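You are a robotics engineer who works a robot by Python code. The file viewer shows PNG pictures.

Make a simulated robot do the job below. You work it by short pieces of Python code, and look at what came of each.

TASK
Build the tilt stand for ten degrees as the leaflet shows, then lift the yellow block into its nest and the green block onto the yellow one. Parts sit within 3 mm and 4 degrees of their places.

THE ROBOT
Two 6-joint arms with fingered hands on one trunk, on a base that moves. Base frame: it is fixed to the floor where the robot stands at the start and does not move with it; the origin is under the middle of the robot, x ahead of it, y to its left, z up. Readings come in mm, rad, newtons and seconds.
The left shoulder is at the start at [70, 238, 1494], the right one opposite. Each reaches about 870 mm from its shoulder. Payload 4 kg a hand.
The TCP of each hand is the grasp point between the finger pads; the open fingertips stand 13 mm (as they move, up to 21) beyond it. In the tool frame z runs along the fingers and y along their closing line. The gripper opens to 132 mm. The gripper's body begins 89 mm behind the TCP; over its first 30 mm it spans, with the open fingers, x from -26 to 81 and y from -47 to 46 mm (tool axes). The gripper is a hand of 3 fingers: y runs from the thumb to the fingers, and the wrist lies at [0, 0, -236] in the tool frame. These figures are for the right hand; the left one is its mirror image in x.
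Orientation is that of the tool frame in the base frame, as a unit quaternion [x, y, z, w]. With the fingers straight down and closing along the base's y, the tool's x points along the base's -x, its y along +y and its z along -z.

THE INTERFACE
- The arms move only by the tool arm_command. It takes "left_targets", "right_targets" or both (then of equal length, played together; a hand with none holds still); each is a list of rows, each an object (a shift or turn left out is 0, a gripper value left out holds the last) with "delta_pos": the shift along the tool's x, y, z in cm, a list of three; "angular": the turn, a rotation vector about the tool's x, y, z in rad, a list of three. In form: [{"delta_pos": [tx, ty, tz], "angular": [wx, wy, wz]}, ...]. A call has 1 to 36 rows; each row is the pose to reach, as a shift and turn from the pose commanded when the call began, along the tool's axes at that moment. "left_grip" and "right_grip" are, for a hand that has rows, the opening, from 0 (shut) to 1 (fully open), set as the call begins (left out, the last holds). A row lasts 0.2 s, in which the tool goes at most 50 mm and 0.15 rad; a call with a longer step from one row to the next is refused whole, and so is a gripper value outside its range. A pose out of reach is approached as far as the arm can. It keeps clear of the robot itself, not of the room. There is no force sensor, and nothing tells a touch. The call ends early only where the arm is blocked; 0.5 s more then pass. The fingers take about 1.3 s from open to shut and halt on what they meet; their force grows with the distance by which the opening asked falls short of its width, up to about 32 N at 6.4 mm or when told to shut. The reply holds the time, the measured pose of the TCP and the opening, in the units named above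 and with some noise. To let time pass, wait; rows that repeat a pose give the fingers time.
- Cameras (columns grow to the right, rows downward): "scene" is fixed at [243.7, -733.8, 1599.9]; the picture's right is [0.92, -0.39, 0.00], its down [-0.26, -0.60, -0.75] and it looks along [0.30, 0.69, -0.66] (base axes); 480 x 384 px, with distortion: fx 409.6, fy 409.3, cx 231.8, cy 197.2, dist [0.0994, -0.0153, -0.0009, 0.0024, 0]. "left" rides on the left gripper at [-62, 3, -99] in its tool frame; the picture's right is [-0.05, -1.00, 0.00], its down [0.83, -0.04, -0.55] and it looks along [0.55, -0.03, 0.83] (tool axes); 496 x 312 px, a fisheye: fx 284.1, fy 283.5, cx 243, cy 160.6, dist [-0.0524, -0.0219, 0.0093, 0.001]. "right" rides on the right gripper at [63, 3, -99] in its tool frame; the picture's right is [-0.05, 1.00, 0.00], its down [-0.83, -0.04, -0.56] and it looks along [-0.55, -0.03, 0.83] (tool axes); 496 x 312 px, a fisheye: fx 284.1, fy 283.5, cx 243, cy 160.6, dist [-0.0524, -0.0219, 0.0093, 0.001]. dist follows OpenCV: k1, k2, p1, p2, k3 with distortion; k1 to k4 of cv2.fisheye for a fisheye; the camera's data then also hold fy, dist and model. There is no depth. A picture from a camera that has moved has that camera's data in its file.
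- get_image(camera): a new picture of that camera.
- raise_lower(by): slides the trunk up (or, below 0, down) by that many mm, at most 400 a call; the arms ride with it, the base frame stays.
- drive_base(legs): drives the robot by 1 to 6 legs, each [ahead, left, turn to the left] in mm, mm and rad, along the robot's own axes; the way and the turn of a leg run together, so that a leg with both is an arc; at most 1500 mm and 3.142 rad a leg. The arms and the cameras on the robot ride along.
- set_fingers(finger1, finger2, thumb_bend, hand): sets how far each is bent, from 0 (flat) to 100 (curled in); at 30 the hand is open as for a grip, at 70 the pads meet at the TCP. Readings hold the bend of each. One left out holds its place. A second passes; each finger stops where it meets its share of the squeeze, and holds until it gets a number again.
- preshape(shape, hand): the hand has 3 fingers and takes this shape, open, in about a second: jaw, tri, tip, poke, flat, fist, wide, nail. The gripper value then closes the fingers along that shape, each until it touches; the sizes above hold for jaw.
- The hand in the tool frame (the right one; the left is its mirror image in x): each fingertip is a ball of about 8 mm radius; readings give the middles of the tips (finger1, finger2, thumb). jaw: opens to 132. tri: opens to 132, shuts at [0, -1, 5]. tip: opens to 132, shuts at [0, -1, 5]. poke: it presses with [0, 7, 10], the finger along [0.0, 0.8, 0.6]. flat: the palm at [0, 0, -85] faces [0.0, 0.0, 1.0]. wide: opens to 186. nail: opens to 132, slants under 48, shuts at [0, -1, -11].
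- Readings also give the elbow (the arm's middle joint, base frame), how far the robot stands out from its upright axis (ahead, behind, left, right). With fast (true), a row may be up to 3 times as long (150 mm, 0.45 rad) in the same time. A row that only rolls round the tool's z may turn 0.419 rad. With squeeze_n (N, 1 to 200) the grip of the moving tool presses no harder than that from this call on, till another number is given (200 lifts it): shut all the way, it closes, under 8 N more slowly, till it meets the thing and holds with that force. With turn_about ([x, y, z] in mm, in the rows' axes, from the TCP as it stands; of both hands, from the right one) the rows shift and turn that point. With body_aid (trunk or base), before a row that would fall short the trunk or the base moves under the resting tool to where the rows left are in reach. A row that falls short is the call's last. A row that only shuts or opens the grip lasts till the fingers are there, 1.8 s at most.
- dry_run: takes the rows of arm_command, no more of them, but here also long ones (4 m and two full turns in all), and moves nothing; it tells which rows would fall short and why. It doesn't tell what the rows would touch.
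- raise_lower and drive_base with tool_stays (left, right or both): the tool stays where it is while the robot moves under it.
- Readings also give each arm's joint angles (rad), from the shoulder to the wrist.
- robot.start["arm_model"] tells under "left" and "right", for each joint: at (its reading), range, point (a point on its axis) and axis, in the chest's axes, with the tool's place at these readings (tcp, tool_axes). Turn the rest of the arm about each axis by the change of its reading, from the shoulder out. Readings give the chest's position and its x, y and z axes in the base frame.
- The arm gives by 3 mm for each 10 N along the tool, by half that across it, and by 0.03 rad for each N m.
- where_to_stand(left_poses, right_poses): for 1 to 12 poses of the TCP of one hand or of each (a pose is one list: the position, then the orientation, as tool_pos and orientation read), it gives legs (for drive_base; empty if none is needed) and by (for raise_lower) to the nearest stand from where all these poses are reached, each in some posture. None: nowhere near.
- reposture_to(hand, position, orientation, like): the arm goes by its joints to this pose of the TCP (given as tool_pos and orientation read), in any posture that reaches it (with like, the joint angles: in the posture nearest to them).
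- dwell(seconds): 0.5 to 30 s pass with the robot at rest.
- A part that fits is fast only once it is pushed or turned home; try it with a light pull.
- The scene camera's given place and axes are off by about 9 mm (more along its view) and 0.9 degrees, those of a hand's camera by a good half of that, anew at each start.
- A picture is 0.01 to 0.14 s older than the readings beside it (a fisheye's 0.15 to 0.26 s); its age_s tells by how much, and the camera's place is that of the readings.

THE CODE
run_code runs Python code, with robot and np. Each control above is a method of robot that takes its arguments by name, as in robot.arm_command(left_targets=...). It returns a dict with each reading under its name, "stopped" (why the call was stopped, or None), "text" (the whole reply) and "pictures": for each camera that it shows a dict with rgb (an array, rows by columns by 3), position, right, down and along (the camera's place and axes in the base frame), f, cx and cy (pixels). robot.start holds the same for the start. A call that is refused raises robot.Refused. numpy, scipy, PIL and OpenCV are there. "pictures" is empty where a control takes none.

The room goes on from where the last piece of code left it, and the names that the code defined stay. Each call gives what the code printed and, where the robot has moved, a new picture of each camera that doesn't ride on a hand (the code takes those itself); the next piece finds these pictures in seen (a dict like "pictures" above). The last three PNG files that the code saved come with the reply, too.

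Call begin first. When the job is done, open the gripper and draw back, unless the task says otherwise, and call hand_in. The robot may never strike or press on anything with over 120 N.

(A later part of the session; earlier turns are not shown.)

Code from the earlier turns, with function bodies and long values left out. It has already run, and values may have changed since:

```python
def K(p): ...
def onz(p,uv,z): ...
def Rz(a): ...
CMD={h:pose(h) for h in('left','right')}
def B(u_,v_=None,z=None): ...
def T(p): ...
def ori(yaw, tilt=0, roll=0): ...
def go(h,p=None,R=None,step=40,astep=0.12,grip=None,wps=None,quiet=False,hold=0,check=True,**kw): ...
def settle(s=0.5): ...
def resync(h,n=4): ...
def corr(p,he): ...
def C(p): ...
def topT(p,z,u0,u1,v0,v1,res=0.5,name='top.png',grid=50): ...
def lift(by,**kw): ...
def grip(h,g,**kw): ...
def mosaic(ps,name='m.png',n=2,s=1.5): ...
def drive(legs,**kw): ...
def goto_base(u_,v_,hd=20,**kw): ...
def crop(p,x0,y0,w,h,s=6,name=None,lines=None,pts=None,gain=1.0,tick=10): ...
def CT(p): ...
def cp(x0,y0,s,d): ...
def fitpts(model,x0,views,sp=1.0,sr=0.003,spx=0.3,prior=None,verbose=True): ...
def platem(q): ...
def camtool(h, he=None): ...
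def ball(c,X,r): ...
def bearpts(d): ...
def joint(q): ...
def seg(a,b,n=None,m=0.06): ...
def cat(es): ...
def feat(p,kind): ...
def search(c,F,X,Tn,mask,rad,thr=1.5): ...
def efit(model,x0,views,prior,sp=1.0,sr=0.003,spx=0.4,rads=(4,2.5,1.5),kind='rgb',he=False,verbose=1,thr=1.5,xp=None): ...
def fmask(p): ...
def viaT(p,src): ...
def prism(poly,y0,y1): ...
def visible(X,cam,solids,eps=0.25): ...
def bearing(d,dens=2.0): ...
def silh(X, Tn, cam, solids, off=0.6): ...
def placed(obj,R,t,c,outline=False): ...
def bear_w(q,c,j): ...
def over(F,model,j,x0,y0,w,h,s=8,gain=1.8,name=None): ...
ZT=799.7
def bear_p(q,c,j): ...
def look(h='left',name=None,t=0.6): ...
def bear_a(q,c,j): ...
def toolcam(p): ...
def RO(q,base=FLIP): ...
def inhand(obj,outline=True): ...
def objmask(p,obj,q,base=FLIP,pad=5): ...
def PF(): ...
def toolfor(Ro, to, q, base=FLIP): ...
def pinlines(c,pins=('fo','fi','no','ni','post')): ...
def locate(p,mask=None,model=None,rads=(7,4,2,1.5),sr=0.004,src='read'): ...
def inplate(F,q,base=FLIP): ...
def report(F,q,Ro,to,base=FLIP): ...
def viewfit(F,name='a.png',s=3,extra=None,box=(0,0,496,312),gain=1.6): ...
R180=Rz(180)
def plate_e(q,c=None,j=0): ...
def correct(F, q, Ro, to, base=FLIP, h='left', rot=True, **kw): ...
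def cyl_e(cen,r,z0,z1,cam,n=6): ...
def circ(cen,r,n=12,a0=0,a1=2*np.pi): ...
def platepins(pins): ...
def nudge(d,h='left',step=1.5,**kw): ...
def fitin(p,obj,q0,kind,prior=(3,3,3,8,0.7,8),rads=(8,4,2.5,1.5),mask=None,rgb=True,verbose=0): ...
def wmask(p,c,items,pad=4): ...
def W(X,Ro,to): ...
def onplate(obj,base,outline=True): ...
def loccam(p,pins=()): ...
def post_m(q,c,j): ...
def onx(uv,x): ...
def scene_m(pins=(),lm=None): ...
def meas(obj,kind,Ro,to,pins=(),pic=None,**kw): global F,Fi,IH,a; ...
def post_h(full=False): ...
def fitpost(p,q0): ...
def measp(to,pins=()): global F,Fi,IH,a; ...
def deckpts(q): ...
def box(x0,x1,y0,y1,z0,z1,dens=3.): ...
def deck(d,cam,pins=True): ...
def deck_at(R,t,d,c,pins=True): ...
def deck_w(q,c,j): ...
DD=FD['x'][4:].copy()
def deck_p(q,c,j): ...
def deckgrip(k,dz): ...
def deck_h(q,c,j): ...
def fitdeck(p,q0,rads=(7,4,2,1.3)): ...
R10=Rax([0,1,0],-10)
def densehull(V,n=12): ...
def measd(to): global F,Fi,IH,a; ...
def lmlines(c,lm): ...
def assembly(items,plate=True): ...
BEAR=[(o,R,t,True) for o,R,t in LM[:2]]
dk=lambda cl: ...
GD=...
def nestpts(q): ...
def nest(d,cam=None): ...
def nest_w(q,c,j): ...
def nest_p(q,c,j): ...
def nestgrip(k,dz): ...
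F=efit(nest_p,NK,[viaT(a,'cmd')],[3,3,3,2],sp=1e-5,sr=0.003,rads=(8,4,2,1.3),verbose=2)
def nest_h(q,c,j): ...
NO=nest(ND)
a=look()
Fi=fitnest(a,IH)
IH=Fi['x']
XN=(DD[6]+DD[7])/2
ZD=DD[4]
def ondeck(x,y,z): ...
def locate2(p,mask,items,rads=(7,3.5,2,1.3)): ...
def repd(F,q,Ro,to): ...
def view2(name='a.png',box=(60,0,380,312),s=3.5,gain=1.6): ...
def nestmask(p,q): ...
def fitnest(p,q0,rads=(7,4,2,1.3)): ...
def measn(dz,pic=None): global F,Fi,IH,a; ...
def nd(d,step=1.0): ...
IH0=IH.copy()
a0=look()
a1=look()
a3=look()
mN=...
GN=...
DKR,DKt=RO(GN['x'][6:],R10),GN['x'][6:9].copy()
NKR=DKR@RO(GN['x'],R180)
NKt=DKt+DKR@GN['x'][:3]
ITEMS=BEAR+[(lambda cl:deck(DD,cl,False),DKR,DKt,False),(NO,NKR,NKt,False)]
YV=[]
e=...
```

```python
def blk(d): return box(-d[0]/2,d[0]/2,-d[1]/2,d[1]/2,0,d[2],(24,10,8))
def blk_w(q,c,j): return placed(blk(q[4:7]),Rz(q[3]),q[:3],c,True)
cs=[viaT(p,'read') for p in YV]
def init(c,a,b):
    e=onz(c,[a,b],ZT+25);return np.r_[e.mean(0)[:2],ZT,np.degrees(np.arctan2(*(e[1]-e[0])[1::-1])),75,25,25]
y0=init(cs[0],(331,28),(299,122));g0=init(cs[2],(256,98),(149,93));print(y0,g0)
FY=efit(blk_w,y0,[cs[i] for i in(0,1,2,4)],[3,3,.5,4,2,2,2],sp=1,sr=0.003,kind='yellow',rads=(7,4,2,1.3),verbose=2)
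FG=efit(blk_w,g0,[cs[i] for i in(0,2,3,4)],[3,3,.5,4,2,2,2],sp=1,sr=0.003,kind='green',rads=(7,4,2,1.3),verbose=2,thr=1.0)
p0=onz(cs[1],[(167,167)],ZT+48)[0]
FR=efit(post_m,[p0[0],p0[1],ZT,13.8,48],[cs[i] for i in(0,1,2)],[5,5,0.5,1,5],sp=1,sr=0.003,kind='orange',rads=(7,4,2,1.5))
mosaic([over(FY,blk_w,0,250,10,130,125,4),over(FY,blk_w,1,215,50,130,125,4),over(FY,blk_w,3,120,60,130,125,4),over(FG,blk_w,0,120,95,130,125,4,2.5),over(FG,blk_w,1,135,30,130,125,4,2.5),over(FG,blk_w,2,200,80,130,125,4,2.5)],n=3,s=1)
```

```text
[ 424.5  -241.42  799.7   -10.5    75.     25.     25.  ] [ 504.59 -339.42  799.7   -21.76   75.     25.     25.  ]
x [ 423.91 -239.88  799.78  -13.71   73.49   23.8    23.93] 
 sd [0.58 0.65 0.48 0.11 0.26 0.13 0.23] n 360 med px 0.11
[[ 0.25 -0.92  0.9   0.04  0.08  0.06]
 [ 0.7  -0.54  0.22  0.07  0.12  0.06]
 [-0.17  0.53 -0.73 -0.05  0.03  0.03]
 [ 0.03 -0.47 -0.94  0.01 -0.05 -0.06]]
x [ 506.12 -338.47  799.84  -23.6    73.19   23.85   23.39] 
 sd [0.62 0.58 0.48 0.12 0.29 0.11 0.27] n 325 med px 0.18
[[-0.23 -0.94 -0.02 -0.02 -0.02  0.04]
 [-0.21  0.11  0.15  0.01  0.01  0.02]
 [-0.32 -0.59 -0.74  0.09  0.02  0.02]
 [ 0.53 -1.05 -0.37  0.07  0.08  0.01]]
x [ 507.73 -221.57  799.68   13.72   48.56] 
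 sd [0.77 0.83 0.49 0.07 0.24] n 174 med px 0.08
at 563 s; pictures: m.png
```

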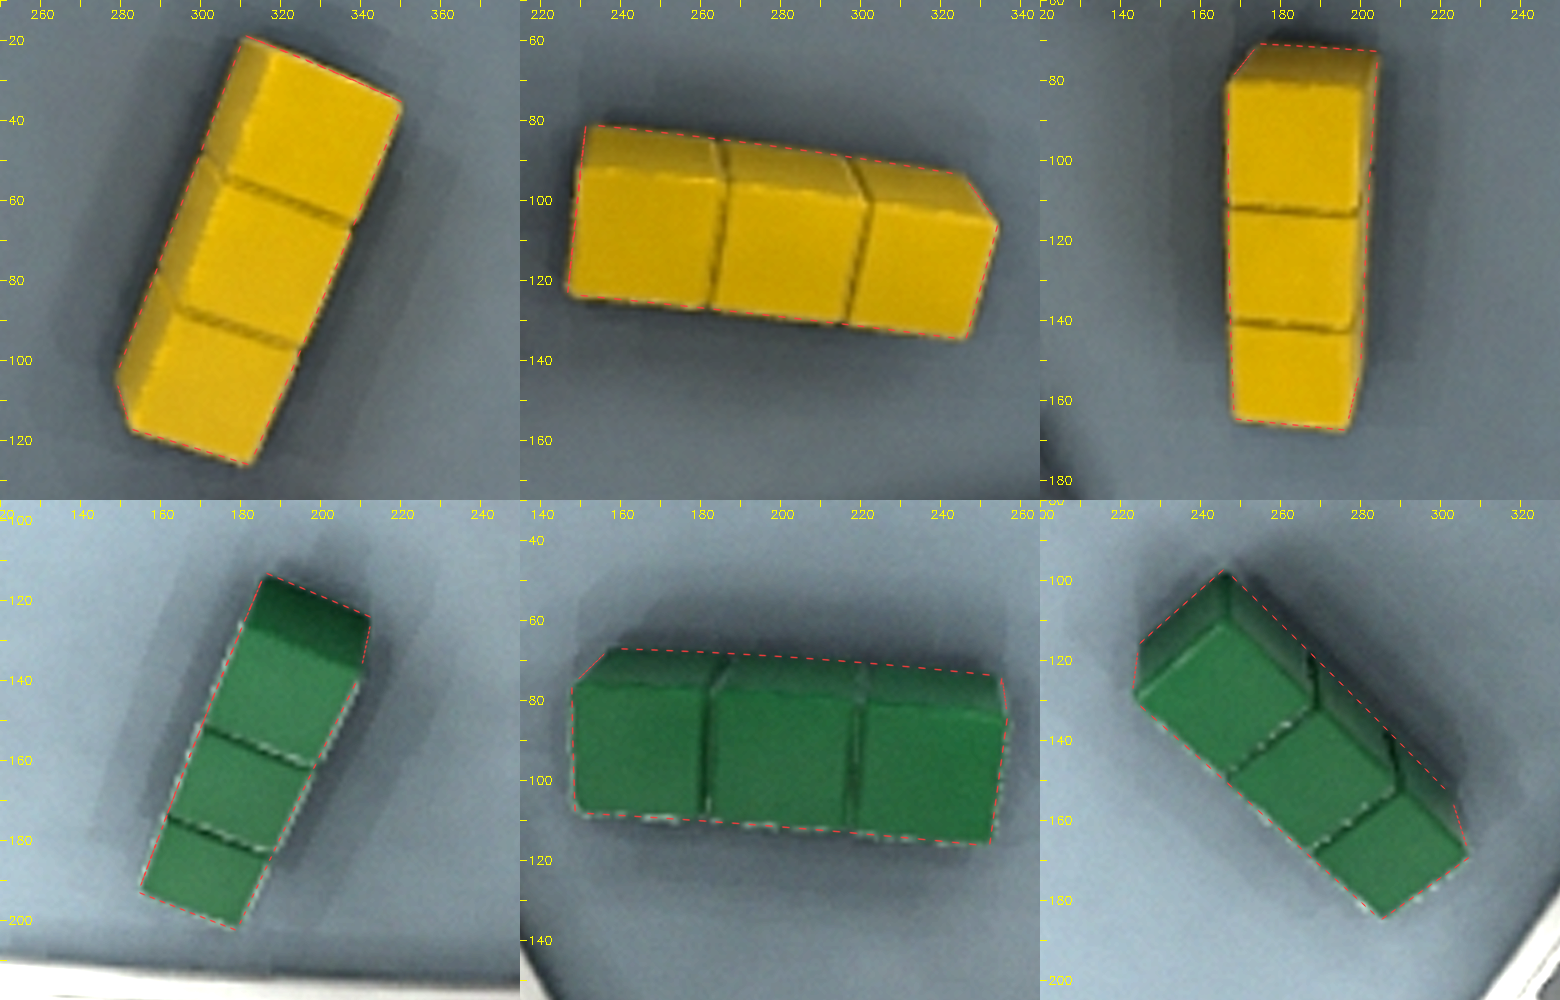

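```python
BKD=np.array([73.5,23.85,23.9]);BK=blk(BKD)
def blk_p(q,c,j): return placed(BK,Rz(q[3]),q[:3],c,True)
def fitblk(p,q0,kind,rads=(7,4,2,1.3),prior=(3,3,3,2,1,4)):
    tc=toolcam(p);tc['mask']=np.full((312,496),255,np.uint8);F=efit(inhand(BK),q0,[tc],prior,sp=1e-5,sr=1e-8,kind=kind,rads=rads,verbose=0,thr=1.0);print('in hand',F['x'],F['sd']);return F
def pickblk(k,kind,hz,flip=0):
    global Fi,a
    g=lambda k,dz:(B(k[0],k[1],k[2]+hz+dz),ori(k[3]+flip))
    go('left',*g(k,50),step=15,grip=0.34,squeeze_n=20);a=look(t=1)
    k=efit(blk_p,k,[viaT(a,'cmd')],[3,3,3,2],sp=1e-5,sr=0.003,kind=kind,rads=(8,4,2,1.3),thr=1.0)['x']
    go('left',*g(k,15),step=6);a=look()
    k=efit(blk_p,k,[viaT(a,'cmd')],[3,3,3,2],sp=1e-5,sr=0.003,kind=kind,rads=(8,4,2,1.3),thr=1.0)['x']
    go('left',*g(k,0),step=3);a=look();Fi=fitblk(a,[0,0,hz,0,0,0],kind)
pickblk(FY['x'][:4],'yellow',25.3)
over(Fi,inhand(BK),0,120,20,260,240,4,1.4,'a.png');
```

```text
left T [ 423.31 -240.38  873.8 ] err [-0.6  -0.5  -1.28] rot [-0.14 -0.08 -0.1 ] open 60.9 q [-0.11, 0.079, 0.0, 1.81, 0.08, -1.696, 1.775]
x [ 424.69 -240.19  801.33  -13.67] 
 sd [0.5  0.48 0.34 0.21] n 84 med px 0.34
left T [ 424.54 -241.68  841.7 ] err [-0.15 -1.49  0.07] rot [-0.14 -0.08 -0.14] open 44.1 q [-0.105, 0.068, 0.0, 1.7, 0.068, -1.592, 1.765]
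x [ 424.81 -239.92  801.41  -13.46] 
 sd [0.39 0.4  0.31 0.2 ] n 84 med px 0.34
left T [ 423.28 -238.13  825.7 ] err [-1.53  1.79 -1.01] rot [-0.14 -0.08 -0.35] open 44.1 q [-0.105, 0.07, 0.0, 1.649, 0.07, -1.543, 1.763]
in hand [-1.77 -1.53 24.55  0.3  -1.98 -0.21] [0.1  0.13 0.18 0.34 0.35 0.09]
at 569 s; pictures: scene, a.png
```

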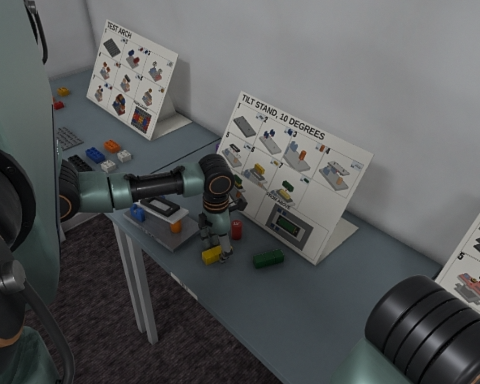

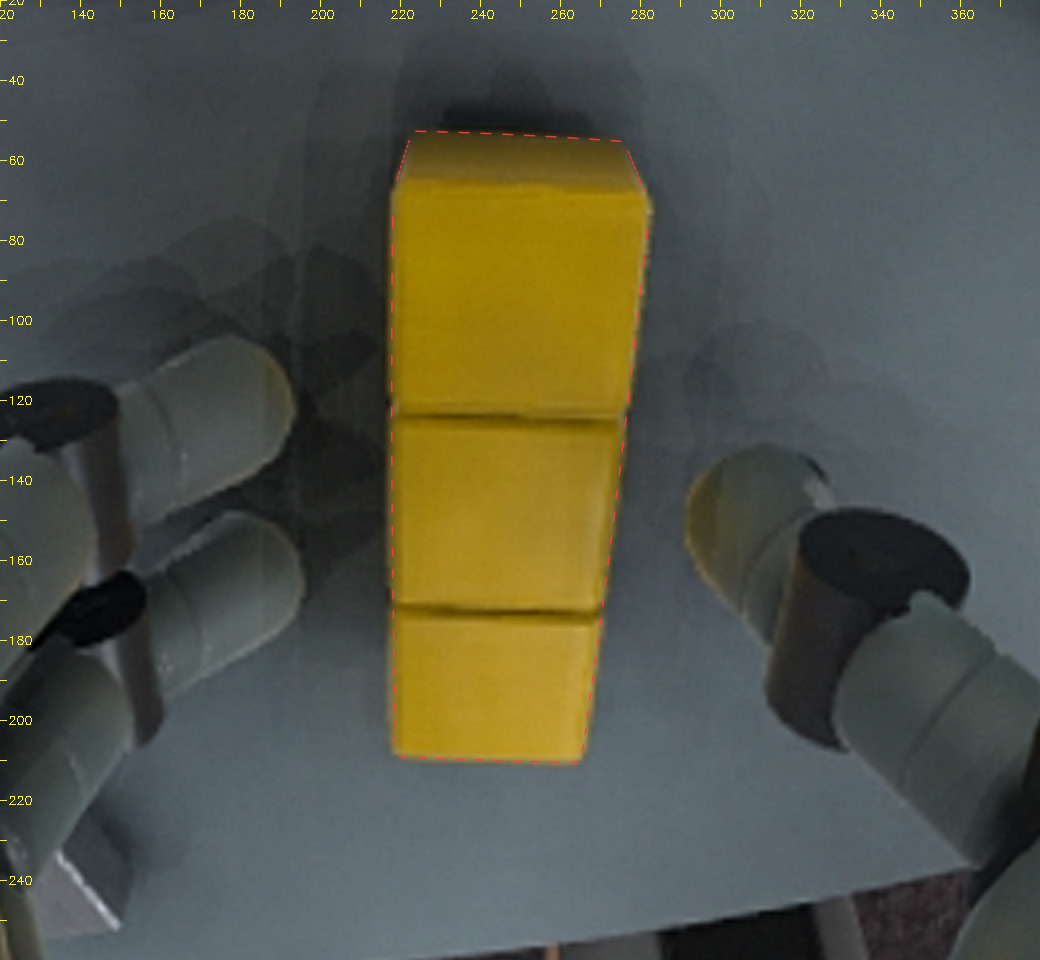

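```python
def bevel(d,cam):
    L,Wd,H,c=d;h=np.array([L/2,Wd/2,H/2]);o=np.array([0,0,H/2]);es=[];vis=[];n_=(24,10,8)
    for ax in range(3):
        i,j=[k for k in range(3) if k!=ax]
        for si in(1,-1):
            for sj in(1,-1):
                nb=np.zeros(3);nb[i]=si;nb[j]=sj
                for f,g,sf in((i,j,si),(j,i,sj)):
                    a=np.zeros(3);a[i]=si*h[i];a[j]=sj*h[j];a[g]-=np.sign(a[g])*c;b=a.copy();a[ax]=-h[ax]+c;b[ax]=h[ax]-c
                    nf=np.zeros(3);nf[f]=sf;v=cam-(o+a);es.append(seg(o+a,o+b,n_[ax],0.05 if ax==0 else 0.12));vis+=[(v@nf>0)!=(v@nb>0)]*n_[ax]
    X,Tn=cat(es);return X,Tn,box(-L/2,L/2,-Wd/2,Wd/2,0,H,(1,1,1))[2],np.array(vis)
def bev_at(R,t,d,c):
    X,Tn,sol,v=bevel(d,R.T@(c['position']-t));return X@R.T+t,Tn@R.T,v
def blk_w(q,c,j): return bev_at(Rz(q[3]),q[:3],q[4:8],c)
FY=efit(blk_w,np.r_[FY['x'][:4],74.3,24.7,24.7,0.8],[cs[i] for i in(0,1,2,4)]+[viaT(a,'read')],[3,3,.5,4,2,2,2,.5],sp=1,sr=0.003,kind='yellow',rads=(5,3,2,1.3),verbose=2)
BKD=FY['x'][4:].copy()
def blk_p(q,c,j): return bev_at(Rz(q[3]),q[:3],BKD,c)
def blk_h(q,c,j): return bev_at(RO(q),q[:3],BKD,c)
def fitblk(p,q0,kind,rads=(7,4,2,1.3),prior=(3,3,3,2,1,4),mask=None):
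    tc=toolcam(p);tc['mask']=np.full((312,496),255,np.uint8) if mask is None else mask;F=efit(blk_h,q0,[tc],prior,sp=1e-5,sr=1e-8,kind=kind,rads=rads,verbose=0,thr=1.0);print('in hand',F['x'],F['sd']);return F
Fi=fitblk(a,[0,0,25,0,0,0],'yellow');over(Fi,blk_h,0,170,40,160,180,6,1.4,'a.png');
```

```text
x [ 424.15 -240.13  799.89  -13.7    73.77   24.23   24.61    0.86] 
 sd [0.52 0.55 0.47 0.1  0.26 0.1  0.21 0.12] n 406 med px 0.08
[[ 0.18 -0.64  0.51  0.02  0.05 -0.  ]
 [ 0.67 -0.46 -0.35  0.09 -0.    0.07]
 [-0.17  0.56 -0.05 -0.07  0.02  0.04]
 [-0.34 -0.4  -1.1   0.04  0.08  0.  ]
 [ 0.29 -0.19  0.73 -0.06 -0.04 -0.01]]
in hand [-1.46 -1.52 25.29  0.16 -0.41 -0.17] [0.1  0.11 0.17 0.3  0.35 0.08]
at 569 s; pictures: a.png
```

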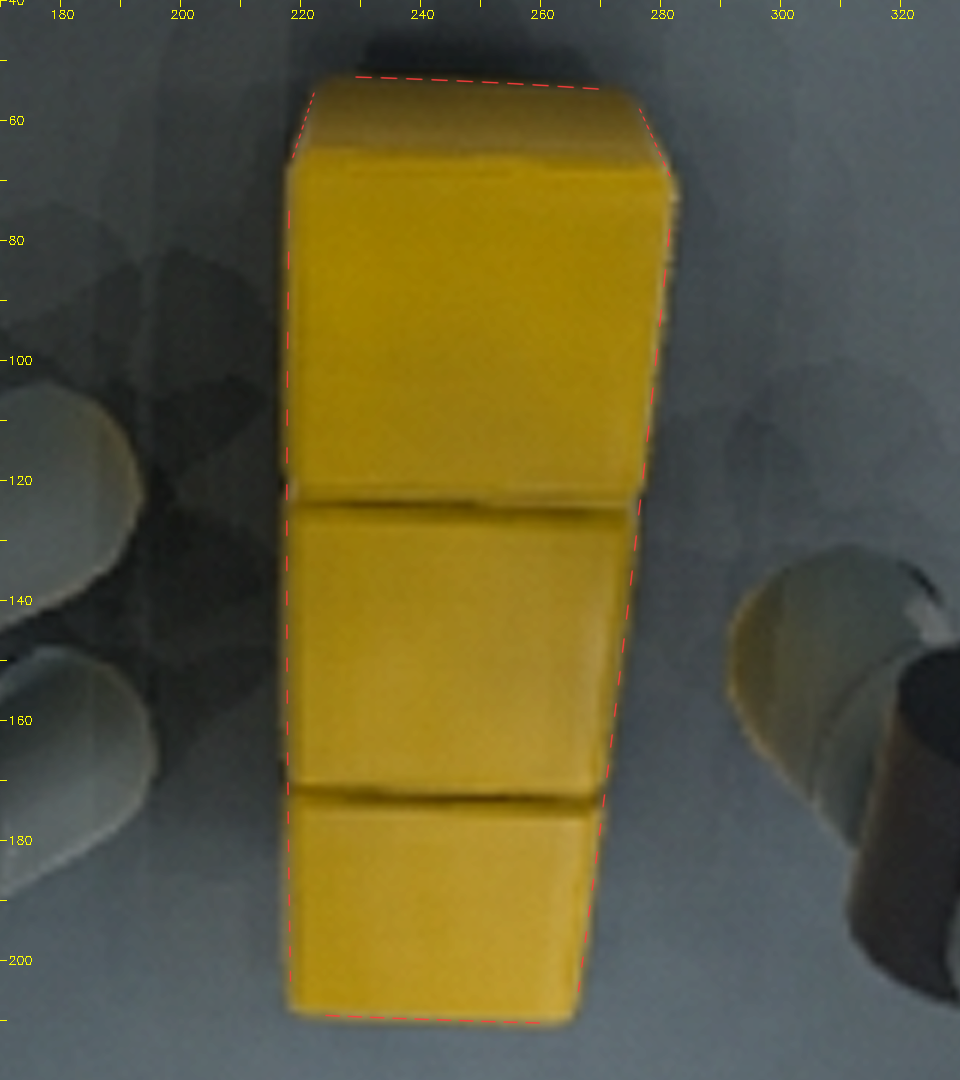

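```python
def closelift(kind,n=12):
    global Fi,IH,a
    q=Fi['x'];go('left',CMD['left'][0]+CMD['left'][1]@np.array([0.6*q[0],0.6*(q[1]+0.4),0]),step=1,quiet=True)
    grip('left',0,squeeze_n=5);settle(1.2);grip('left',0,squeeze_n=n);a=look(t=1);Fi=fitblk(a,[0,-.4,q[2],0,0,0],kind)
    go('left',CMD['left'][0]+[0,0,10],step=2.5);a=look(t=1);Fi=fitblk(a,Fi['x'],kind);IH=Fi['x']
closelift('yellow');print(a['tips']);over(Fi,blk_h,0,120,20,260,240,4,1.4,'a.png');
```

```text
open 22.1 [63.0, 63.0, 63.0] [[-10.4, 19.0, 4.6], [11.8, 18.3, 5.4], [-0.3, -19.5, 4.0]]
open 21.2 [64.0, 64.0, 64.0] [[-11.3, 18.1, 4.8], [12.1, 17.7, 4.9], [-0.3, -19.5, 4.0]]
in hand [ 0.1  -0.49 25.33  0.87 -0.16 -0.38] [0.11 0.11 0.2  0.31 0.4  0.08]
left T [ 424.9  -240.11  835.6 ] err [-0.6   0.67 -1.11] rot [-0.14 -0.08 -0.35] open 21.1 q [-0.103, 0.068, 0.0, 1.681, 0.068, -1.574, 1.765]
in hand [ 0.1  -0.55 25.35  1.06 -0.15 -0.42] [0.11 0.11 0.19 0.3  0.39 0.08]
[[-11.3  18.1   4.8]
 [ 12.1  17.7   4.9]
 [ -0.3 -19.5   4. ]]
at 577 s; pictures: scene, a.png
```

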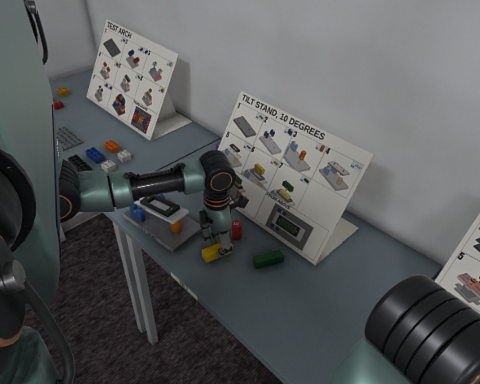

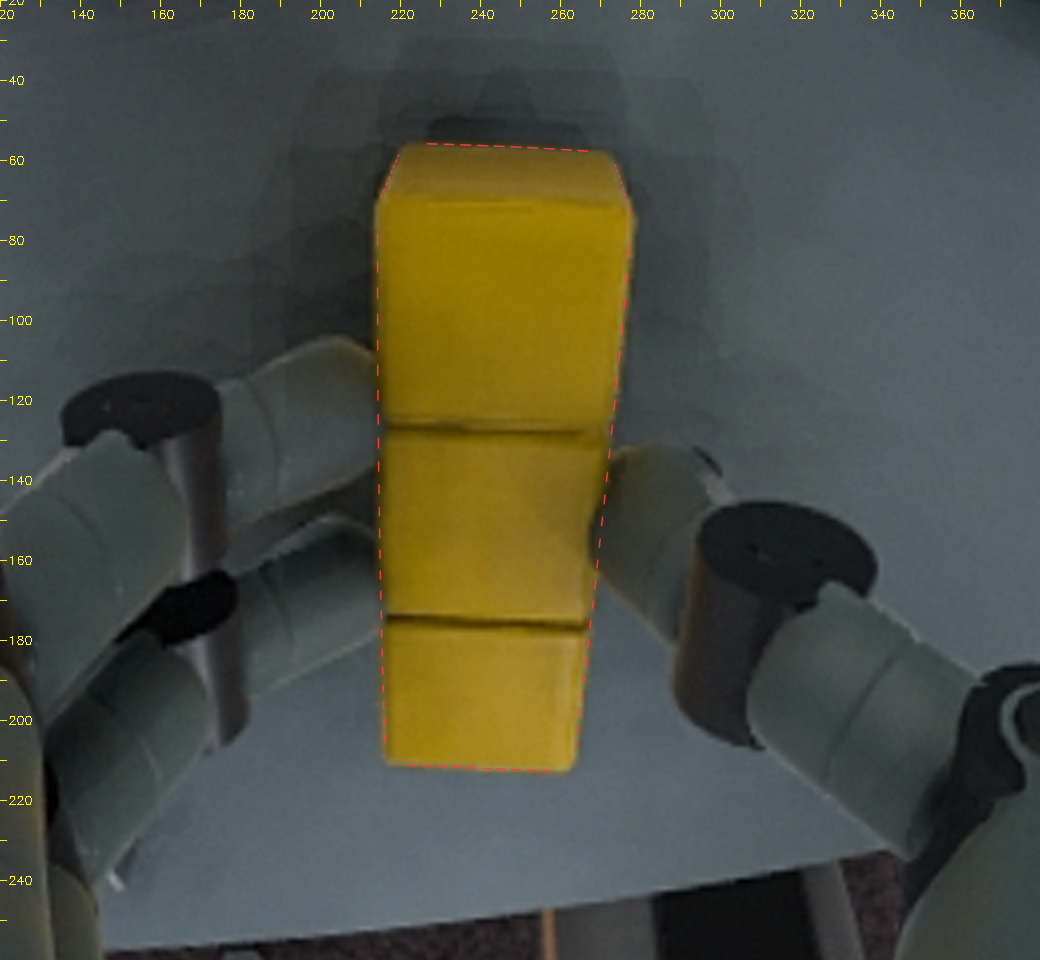

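```python
def onnest(dz,dx=0): return NKt+DKR@np.array([dx,0,dz],float)
BKO=blk(BKD[:3])
def measb(kind,Ro,to,items=None,pic=None):
    global IH,Fi,F,a
    a=pic or look();Fi=fitblk(a,IH,kind,rads=(4,2,1.3));IH=Fi['x']
    F=locate2(a,objmask(a,BKO,IH,pad=3),items or ITEMS);return repd(F,IH,Ro,to)
p,R=toolfor(NKR,onnest(24),IH);print(T(p))
c0,cR=CMD['left'];up=np.r_[c0[:2],935]
go('left',wps=[(up,cR),(B(400,-150,935),ori(-70)),(np.r_[p[:2],935],R)],step=15,astep=0.08)
go('left',p,R,step=5)
e,er=measb('yellow',NKR,onnest(24))
correct(F,IH,NKR,onnest(14),step=2);e,er=measb('yellow',NKR,onnest(14));view2();
```

```text
[390.63 -41.5  911.  ]
Traceback (most recent call last):
  File "code88", line 10, in <module>
    go('left',wps=[(up,cR),(B(400,-150,935),ori(-70)),(np.r_[p[:2],935],R)],step=15,astep=0.08)
    ~~^^^^^^^^^^^^^^^^^^^^^^^^^^^^^^^^^^^^^^^^^^^^^^^^^^^^^^^^^^^^^^^^^^^^^^^^^^^^^^^^^^^^^^^^^
  File "code12", line 12, in go
    raise RuntimeError('dry: '+d['text'])
RuntimeError: dry: left hand would fall short: row 27, 28 (row 27: the arm can't take that pose from this posture; short by 14.0 mm and 0.035 rad; the last pose is in reach with the trunk moved by 50.0 mm; with body_aid the robot looks for a place from which the rows are in reach)
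left fingertips at the last pose, as now bent (base frame): [[402.0, 91.0, 931.0], [392.0, 112.0, 927.0], [364.0, 85.0, 930.0]]
at 577 s; pictures: scene
```

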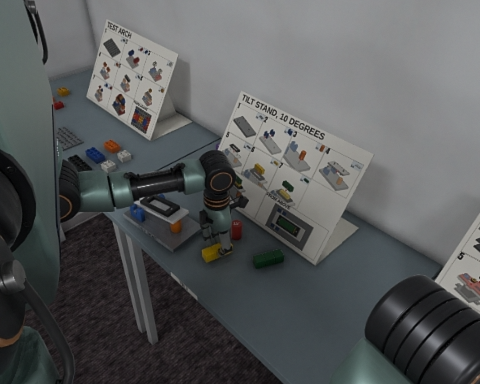

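```python
go('left',wps=[(up,cR),(B(430,-255,935),ori(-83))],step=12,astep=0.08)
goto_base(-60,-120,-5);resync('left',2);print(T(CMD['left'][0]))
go('left',wps=[(np.r_[p[:2],932],R),(p,R)],step=6,astep=0.05)
e,er=measb('yellow',NKR,onnest(24))
correct(F,IH,NKR,onnest(14),step=2);e,er=measb('yellow',NKR,onnest(14));view2();
```

```text
left T [ 429.44 -254.53  933.3 ] err [-0.56  0.47 -1.7 ] rot [-0.2  -0.3  -0.18] open 21.2 q [-0.054, 0.044, 0.0, 1.944, 0.049, -1.883, 0.564]
base [ -61.57 -119.45    0.  ] -4.354479242994256 chest [ -58.42 -120.17 1422.  ]
[401.69 -56.23 934.7 ]
left T [391.19 -41.82 908.8 ] err [ 0.55 -0.32 -2.2 ] rot [-0.    0.16 -0.2 ] open 21.2 q [-0.195, 0.234, 0.0, 1.974, 0.365, -1.651, 0.644]
in hand [-0.17 -0.59 25.12  0.55 -0.71 -0.29] [0.13 0.13 0.22 0.34 0.44 0.09]
off (deck axes) [ 0.5  -1.01 -1.35] rot [ 0.53  0.22 -0.21] n 248
left T [391.82 -41.83 901.  ] err [-0.15  0.43 -1.38] rot [ 0.05 -0.05  0.17] open 21.2 q [-0.192, 0.23, 0.0, 1.944, 0.367, -1.632, 0.639]
in hand [-0.33 -0.55 24.87  0.4  -1.07 -0.3 ] [0.13 0.14 0.22 0.36 0.43 0.09]
off (deck axes) [-1.08 -0.25  0.42] rot [ 0.4  -0.58  0.22] n 240
at 591 s; pictures: scene, a.png
```

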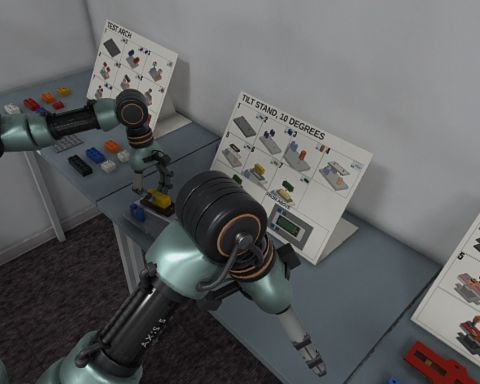

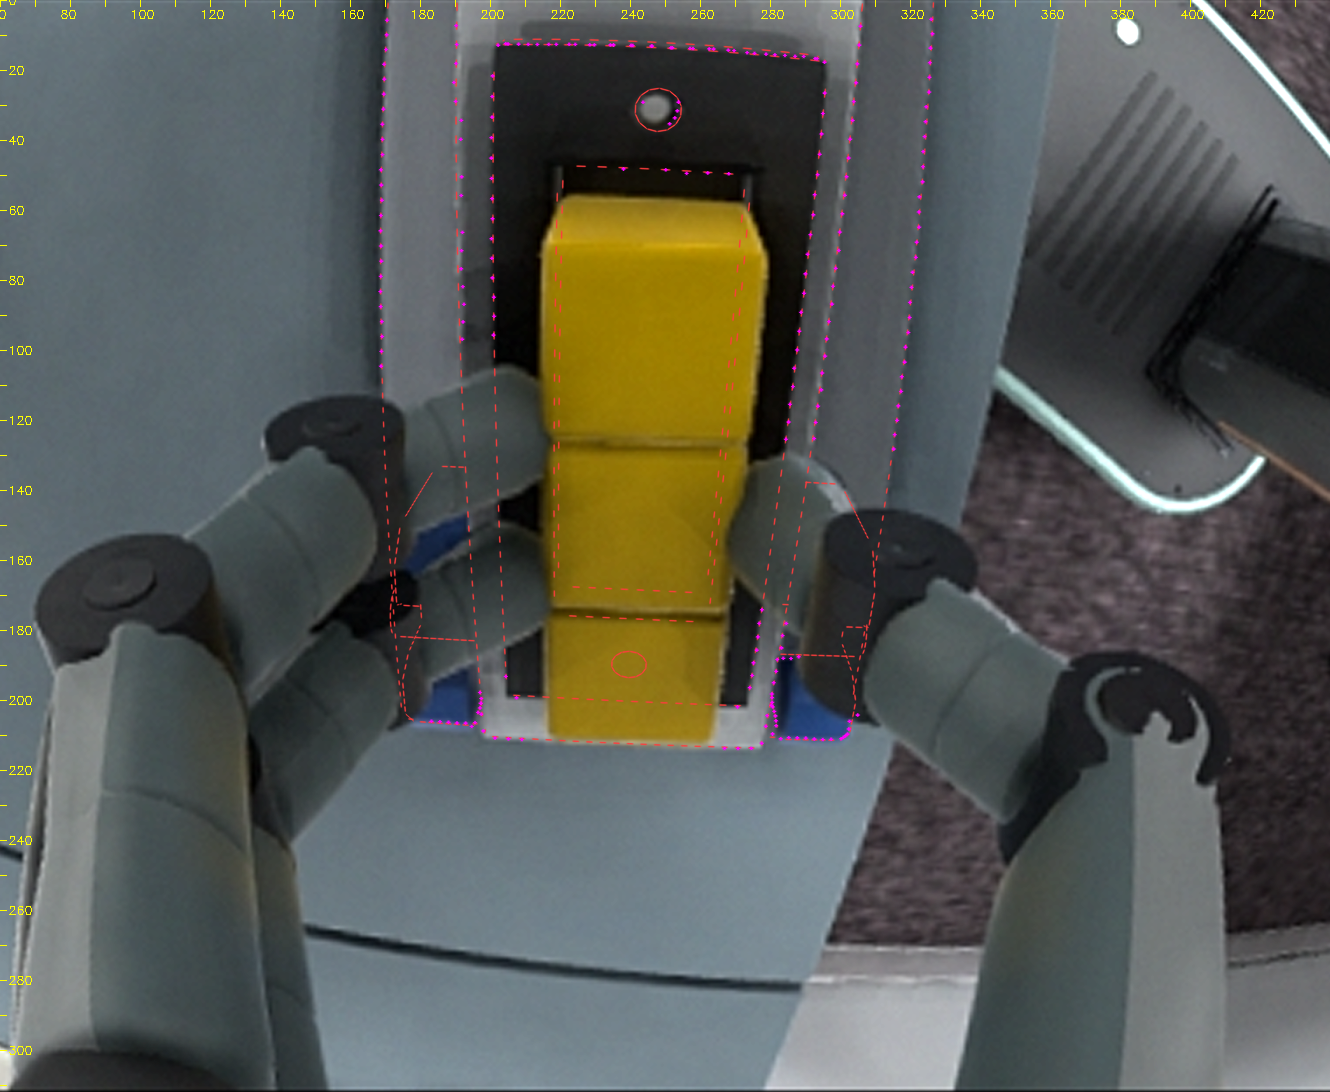

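```python
IH0=IH.copy()
nd([-0.6*e[0],-0.6*e[1],-3]);e,er=measb('yellow',NKR,onnest(11.4))
for dz in(7.5,4,1.5):
    cur=e[2]+{7.5:11.4,4:7.5,1.5:4}[dz]
    nd([-0.4*e[0],-0.4*e[1],dz-cur]);e,er=measb('yellow',NKR,onnest(dz))
    if e[2]>1.8 or np.abs(IH-IH0)[[0,1,2,5]].max()>1.3: print('halt');break
view2();
```

```text
in hand [-0.25 -0.62 25.    0.59 -1.06 -0.28] [0.13 0.13 0.21 0.34 0.43 0.09]
off (deck axes) [ 0.45 -0.61  0.02] rot [ 0.19 -0.45  0.16] n 250
in hand [-0.5  -0.39 24.79 -0.01 -1.63 -0.21] [0.13 0.12 0.21 0.34 0.42 0.08]
off (deck axes) [-0.17  0.83  0.4 ] rot [ 0.79 -1.44  0.12] n 260
in hand [-0.44 -0.59 24.62  0.51 -1.29 -0.27] [0.12 0.12 0.21 0.33 0.42 0.09]
off (deck axes) [-0.07 -0.62 -0.29] rot [ 0.28 -1.01  0.2 ] n 256
in hand [-0.3  -0.7  24.77  0.81 -1.29 -0.29] [0.14 0.15 0.23 0.39 0.44 0.09]
off (deck axes) [0.02 0.27 0.35] rot [-0.02 -1.06  0.22] n 267
at 598 s; pictures: scene, a.png
```

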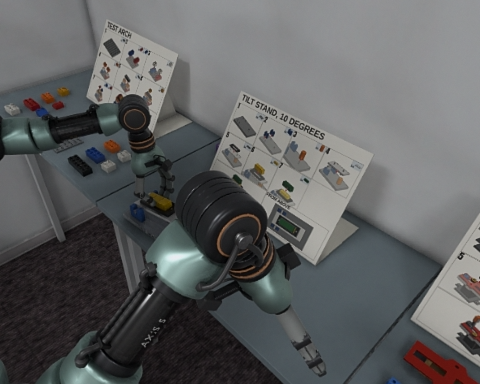

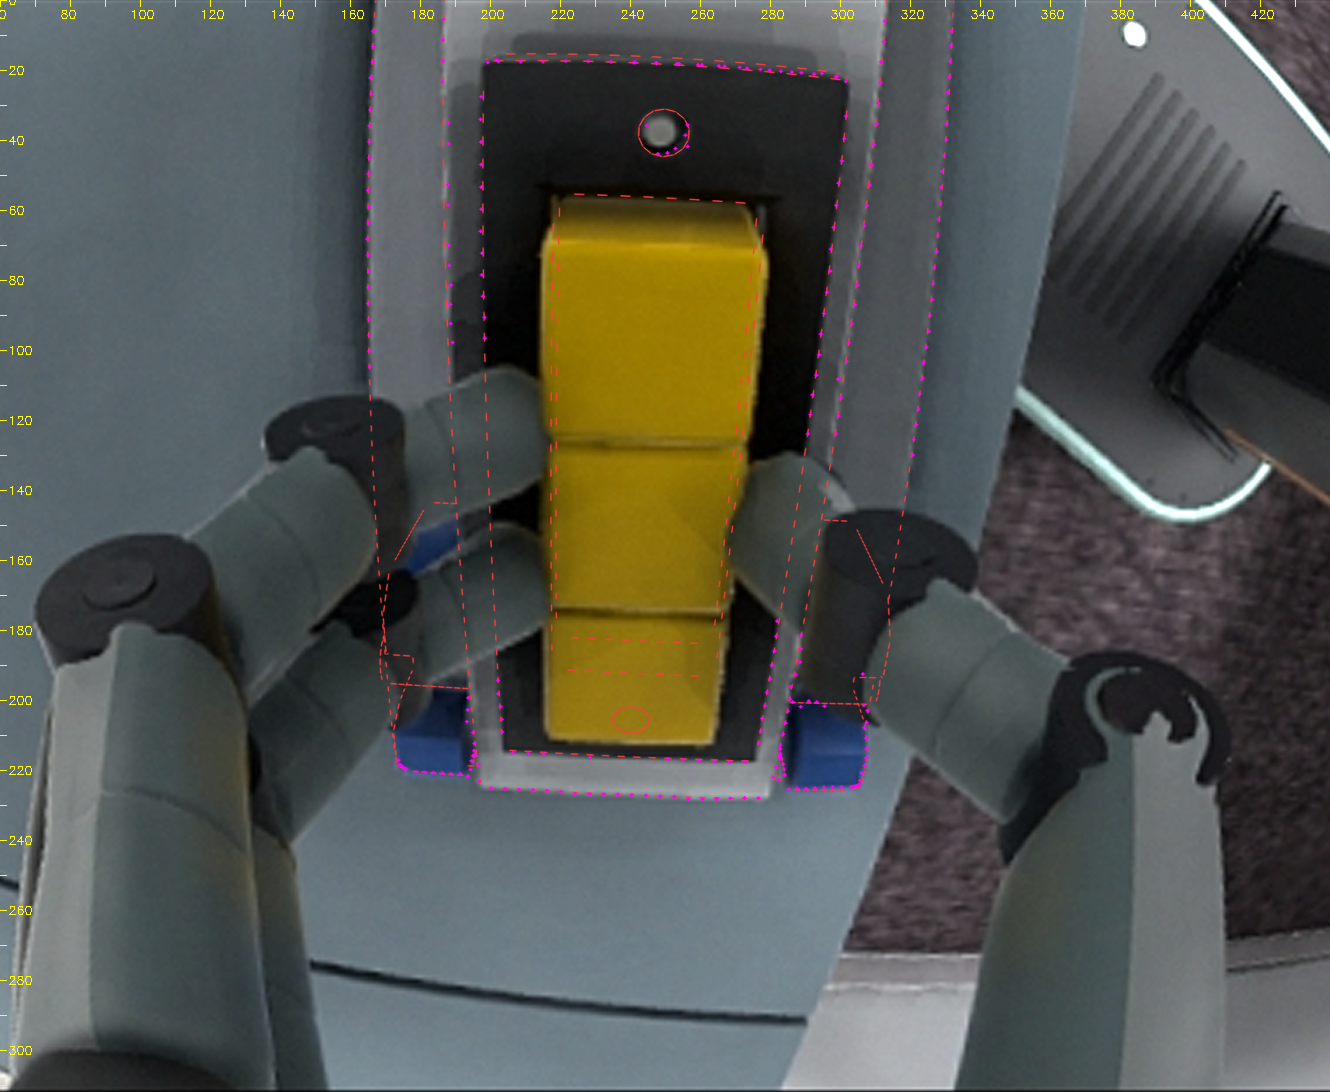

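```python
nd([0,0,-1.8]);e,er=measb('yellow',NKR,onnest(0))
grip('left',0.33,squeeze_n=5);settle(0.8)
nd([0,0,50],step=6);a0=look()
go('left',B(385,-50,940),ori(-180,10),grip=1.0,squeeze_n=20);a1=look()
go('left',B(400,-60,940),ori(-83,0),quiet=True)
go('left',B(440,-50,935),ori(0,-4));a3=look()
def bevobj(d): return lambda cl: (lambda r:(r[0],r[1],r[2]))(bevel(d,cl))
def checkblk(pics,kind,dz,items,extra=()):
    cs=[]
    for p in pics:
        Fq=locate2(p,wmask(p,viaT(p,'read'),[W(BKO[0],NKR,onnest(z)) for z in(dz,)+tuple(extra)]),items);c=Fq['cams'][0];c['mask']=fmask(p);cs.append(c)
    def m(q,c,j):
        Rp,tp=PF();X,Tn,v=bev_at(Rp@DKR@RO(q,DKR.T@NKR),Rp@(NKt+DKR@q[:3])+tp,BKD,c)
        R=Rp@NKR;t=Rp@NKt+tp
        return X,Tn,(lambda: v&visible((X-t)@R,R.T@(c['position']-t),NO[2]))
    G=efit(m,[0,0,dz,0,0,0],cs,[2]*6,sp=0.15,sr=0.0005,kind=kind,rads=(5,3,1.5),thr=1.0);return G,m
GY,m=checkblk((a0,a1,a3),'yellow',0,ITEMS)
mosaic([over(GY,m,1,90,0,290,190,2.6),over(GY,m,2,100,40,290,190,2.6)],s=1)
```

```text
in hand [ 0.03 -0.78 25.04  1.47 -1.07 -0.27] [0.13 0.14 0.22 0.38 0.43 0.09]
off (deck axes) [ 0.25 -0.18  0.81] rot [-0.75 -0.6   0.17] n 279
open 44.4 [56.0, 56.0, 57.0] [[-13.1, 31.7, 5.7], [12.3, 31.0, 4.8], [0.1, -29.5, 4.2]]
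left T [382.93 -49.88 939.3 ] err [-2.07  0.12 -0.7 ] rot [0.09 0.08 0.24] open 131.0 q [-0.223, -0.042, 0.0, 2.11, -0.113, -1.728, -1.178]
left T [439.68 -50.1  933.6 ] err [-0.32 -0.1  -1.4 ] rot [-0.08  0.09  0.28] open 131.0 q [0.094, 0.136, 0.0, 1.768, 0.175, -1.923, 2.04]
x [-0.09 -0.63  0.33  0.63  0.05  0.07] 
 sd [0.12 0.16 0.14 0.38 0.17 0.09] n 201 med px 0.16
at 615 s; pictures: scene, m.png
```

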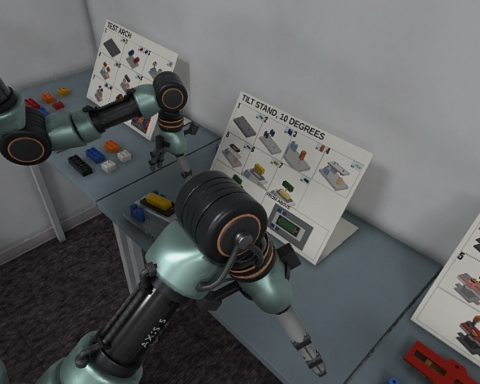

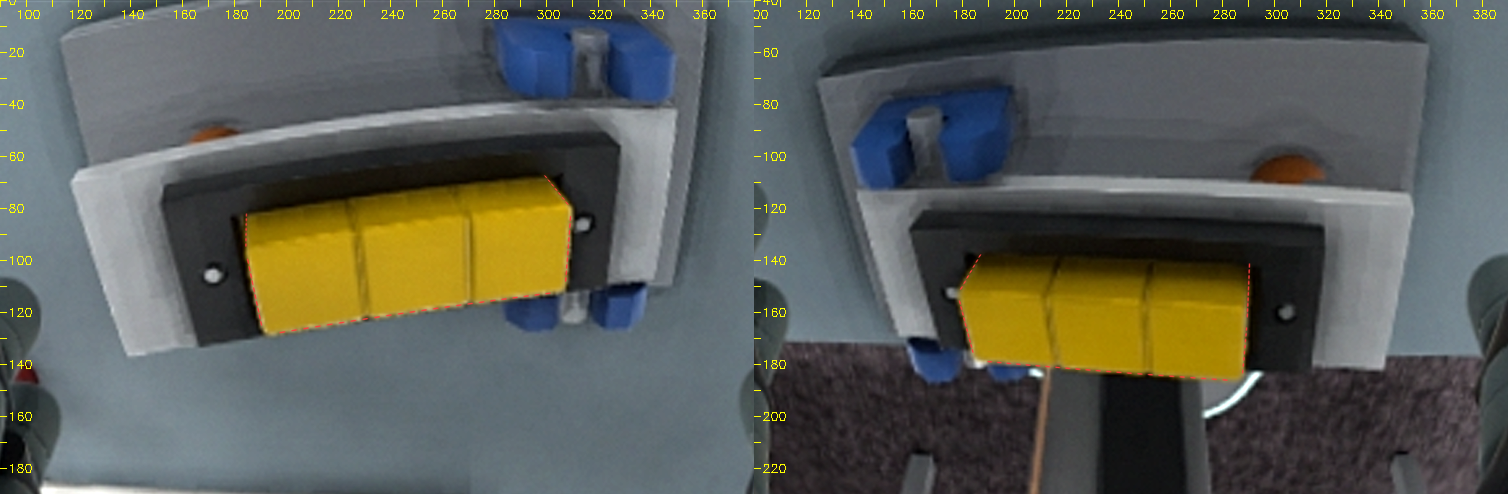

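```python
go('left',B(420,-68,940),ori(-23,0))
goto_base(-10,-370,-5);resync('left',2);print(T(CMD['left'][0]))
pickblk(FG['x'][:4],'green',18.5)
over(Fi,blk_h,0,120,20,260,240,4,2,'a.png');
```

```text
left T [418.82 -69.11 939.1 ] err [-1.18 -1.11 -0.9 ] rot [-0.   -0.   -0.09] open 131.0 q [0.019, 0.024, 0.0, 1.881, 0.026, -1.899, 1.602]
base [  -9.62 -368.22    0.  ] -4.2398876839680915 chest [  -7.43 -368.06 1421.9 ]
[ 468.78 -317.21  938.6 ]
left T [ 506.59 -339.33  869.  ] err [ 0.48 -0.86  0.66] rot [-0.21  0.09  0.05] open 48.2 q [0.122, 0.009, 0.0, 1.539, 0.012, -1.658, 1.588]
x [ 505.93 -338.91  799.    -23.62] 
 sd [0.48 0.48 0.33 0.2 ] n 83 med px 0.18
left T [ 508.7  -340.84  833.1 ] err [ 2.78 -1.93  0.6 ] rot [-0.26 -0.02  0.07] open 44.0 q [0.136, 0.005, 0.0, 1.412, 0.009, -1.545, 1.587]
x [ 504.65 -337.77  798.64  -23.61] 
 sd [0.36 0.37 0.29 0.19] n 84 med px 0.19
left T [ 504.59 -338.71  817.5 ] err [-0.07 -0.94  0.36] rot [-0.26 -0.02  0.06] open 44.0 q [0.133, 0.005, 0.0, 1.365, 0.009, -1.494, 1.587]
in hand [-1.11  0.4  18.38 -0.04 -0.08  0.12] [0.1  0.12 0.16 0.31 0.35 0.08]
at 629 s; pictures: scene, a.png
```

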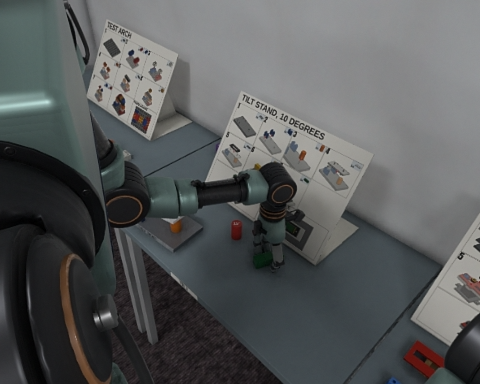

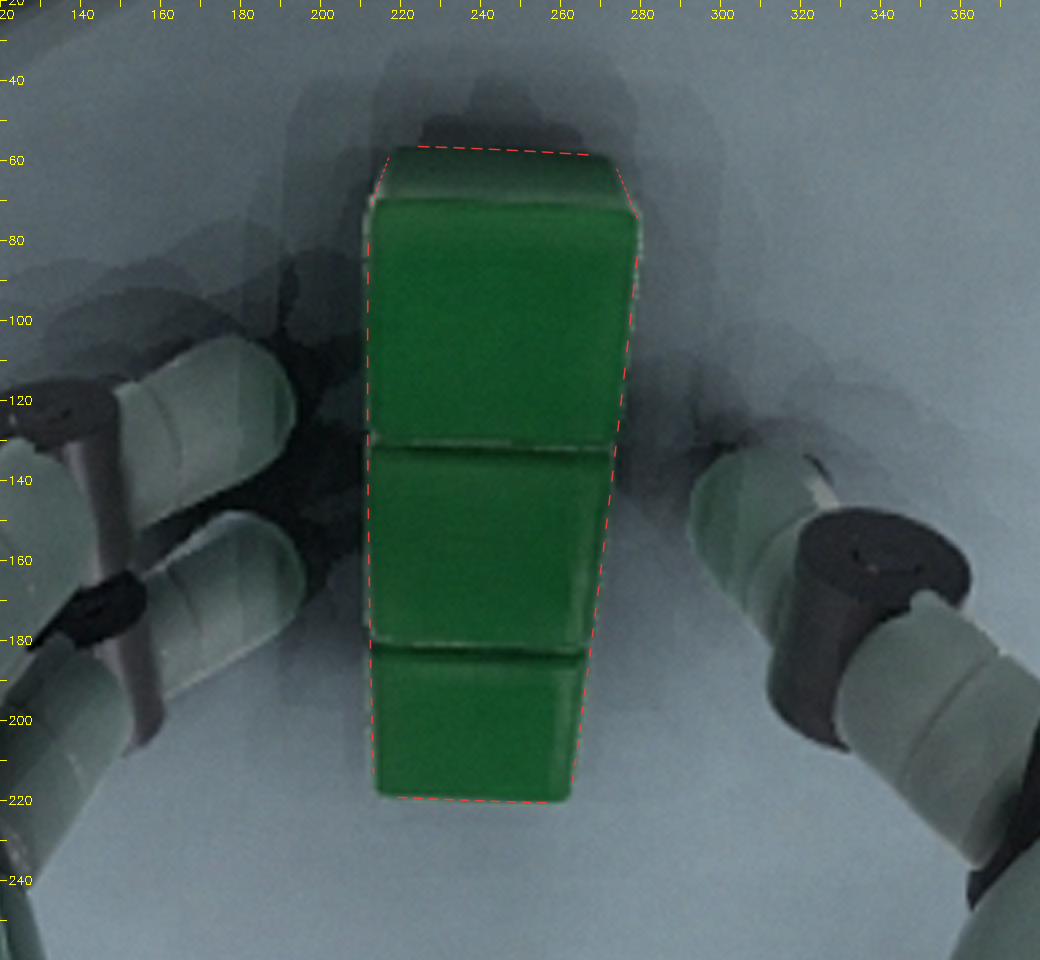

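```python
closelift('green')
c0,cR=CMD['left']
go('left',wps=[(np.r_[c0[:2],900],cR),(B(450,-310,942),ori(-83))],step=12,astep=0.08)
goto_base(-60,-120,-5);resync('left',2);print(T(CMD['left'][0]))
a=look();Fi=fitblk(a,IH,'green');IH=Fi['x']
HY=24.8
def ony(dz): return NKt+DKR@np.array([0.1,-0.35,HY+dz])
ITEMS2=ITEMS+[((*blk(BKD[:3]-0.5)[:2],blk(BKD[:3])[2]),NKR,NKt+DKR@[GY['x'][0],GY['x'][1],0.4],True)]
ITEMS3=ITEMS+[((np.zeros((1,3))+[0,0,5],np.array([[1.,0,0]]),blk(BKD[:3]+1.5)[2]),NKR,NKt+DKR@[GY['x'][0],GY['x'][1],0],False)]
p,R=toolfor(NKR,ony(12),IH);print(T(p))
go('left',wps=[(np.r_[p[:2],938],R),(p,R)],step=6,astep=0.05)
e,er=measb('green',NKR,ony(12),ITEMS3)
correct(F,IH,NKR,ony(4),step=2);e,er=measb('green',NKR,ony(4),ITEMS3);view2();
```

```text
open 21.9 [64.0, 63.0, 63.0] [[-11.0, 19.3, 5.0], [11.9, 19.5, 5.0], [0.1, -18.6, 3.7]]
open 21.5 [64.0, 64.0, 63.0] [[-12.2, 17.8, 5.5], [11.7, 18.3, 5.1], [0.1, -18.6, 3.7]]
in hand [ 0.02 -0.26 17.25  0.17  0.09 -0.35] [0.1  0.13 0.16 0.33 0.34 0.08]
left T [ 507.03 -338.42  826.6 ] err [ 1.58 -0.83 -0.54] rot [-0.26 -0.02  0.06] open 20.5 q [0.133, 0.007, 0.0, 1.395, 0.012, -1.524, 1.587]
in hand [ 0.03 -0.19 17.3  -0.16  0.39 -0.41] [0.1  0.12 0.16 0.3  0.34 0.09]
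left T [ 449.92 -311.14  942.9 ] err [-0.08 -1.14  0.9 ] rot [-0.25 -0.05 -0.18] open 20.5 q [-0.04, 0.019, 0.0, 1.96, 0.023, -1.916, 0.555]
base [ -60.21 -118.34    0.  ] -4.297183463481174 chest [ -56.81 -120.11 1422.  ]
[400.79 -63.08 942.7 ]
in hand [-0.17 -0.18 17.14  0.08 -0.1  -0.16] [0.1  0.12 0.16 0.3  0.35 0.09]
[390.22 -40.54 915.48]
left T [389.35 -38.7  914.6 ] err [-0.88  1.85 -0.88] rot [ 0.14 -0.21  0.23] open 20.6 q [-0.195, 0.25, 0.0, 1.988, 0.386, -1.672, 0.665]
in hand [ 0.08 -0.1  17.39 -0.04 -0.23 -0.18] [0.11 0.13 0.17 0.33 0.35 0.09]
off (deck axes) [-2.08 -1.6  -0.78] rot [0.63 0.29 0.32] n 204
left T [390.72 -42.82 908.8 ] err [-1.66  0.71  0.08] rot [ 0.16 -0.15  0.29] open 20.6 q [-0.182, 0.239, 0.0, 1.957, 0.386, -1.66, 0.644]
in hand [-0.09 -0.2  17.1   0.12 -0.65 -0.29] [0.11 0.12 0.16 0.3  0.34 0.08]
off (deck axes) [ 1.1  -0.2   0.76] rot [-0.08 -0.07  0.02] n 248
at 650 s; pictures: scene, a.png
```

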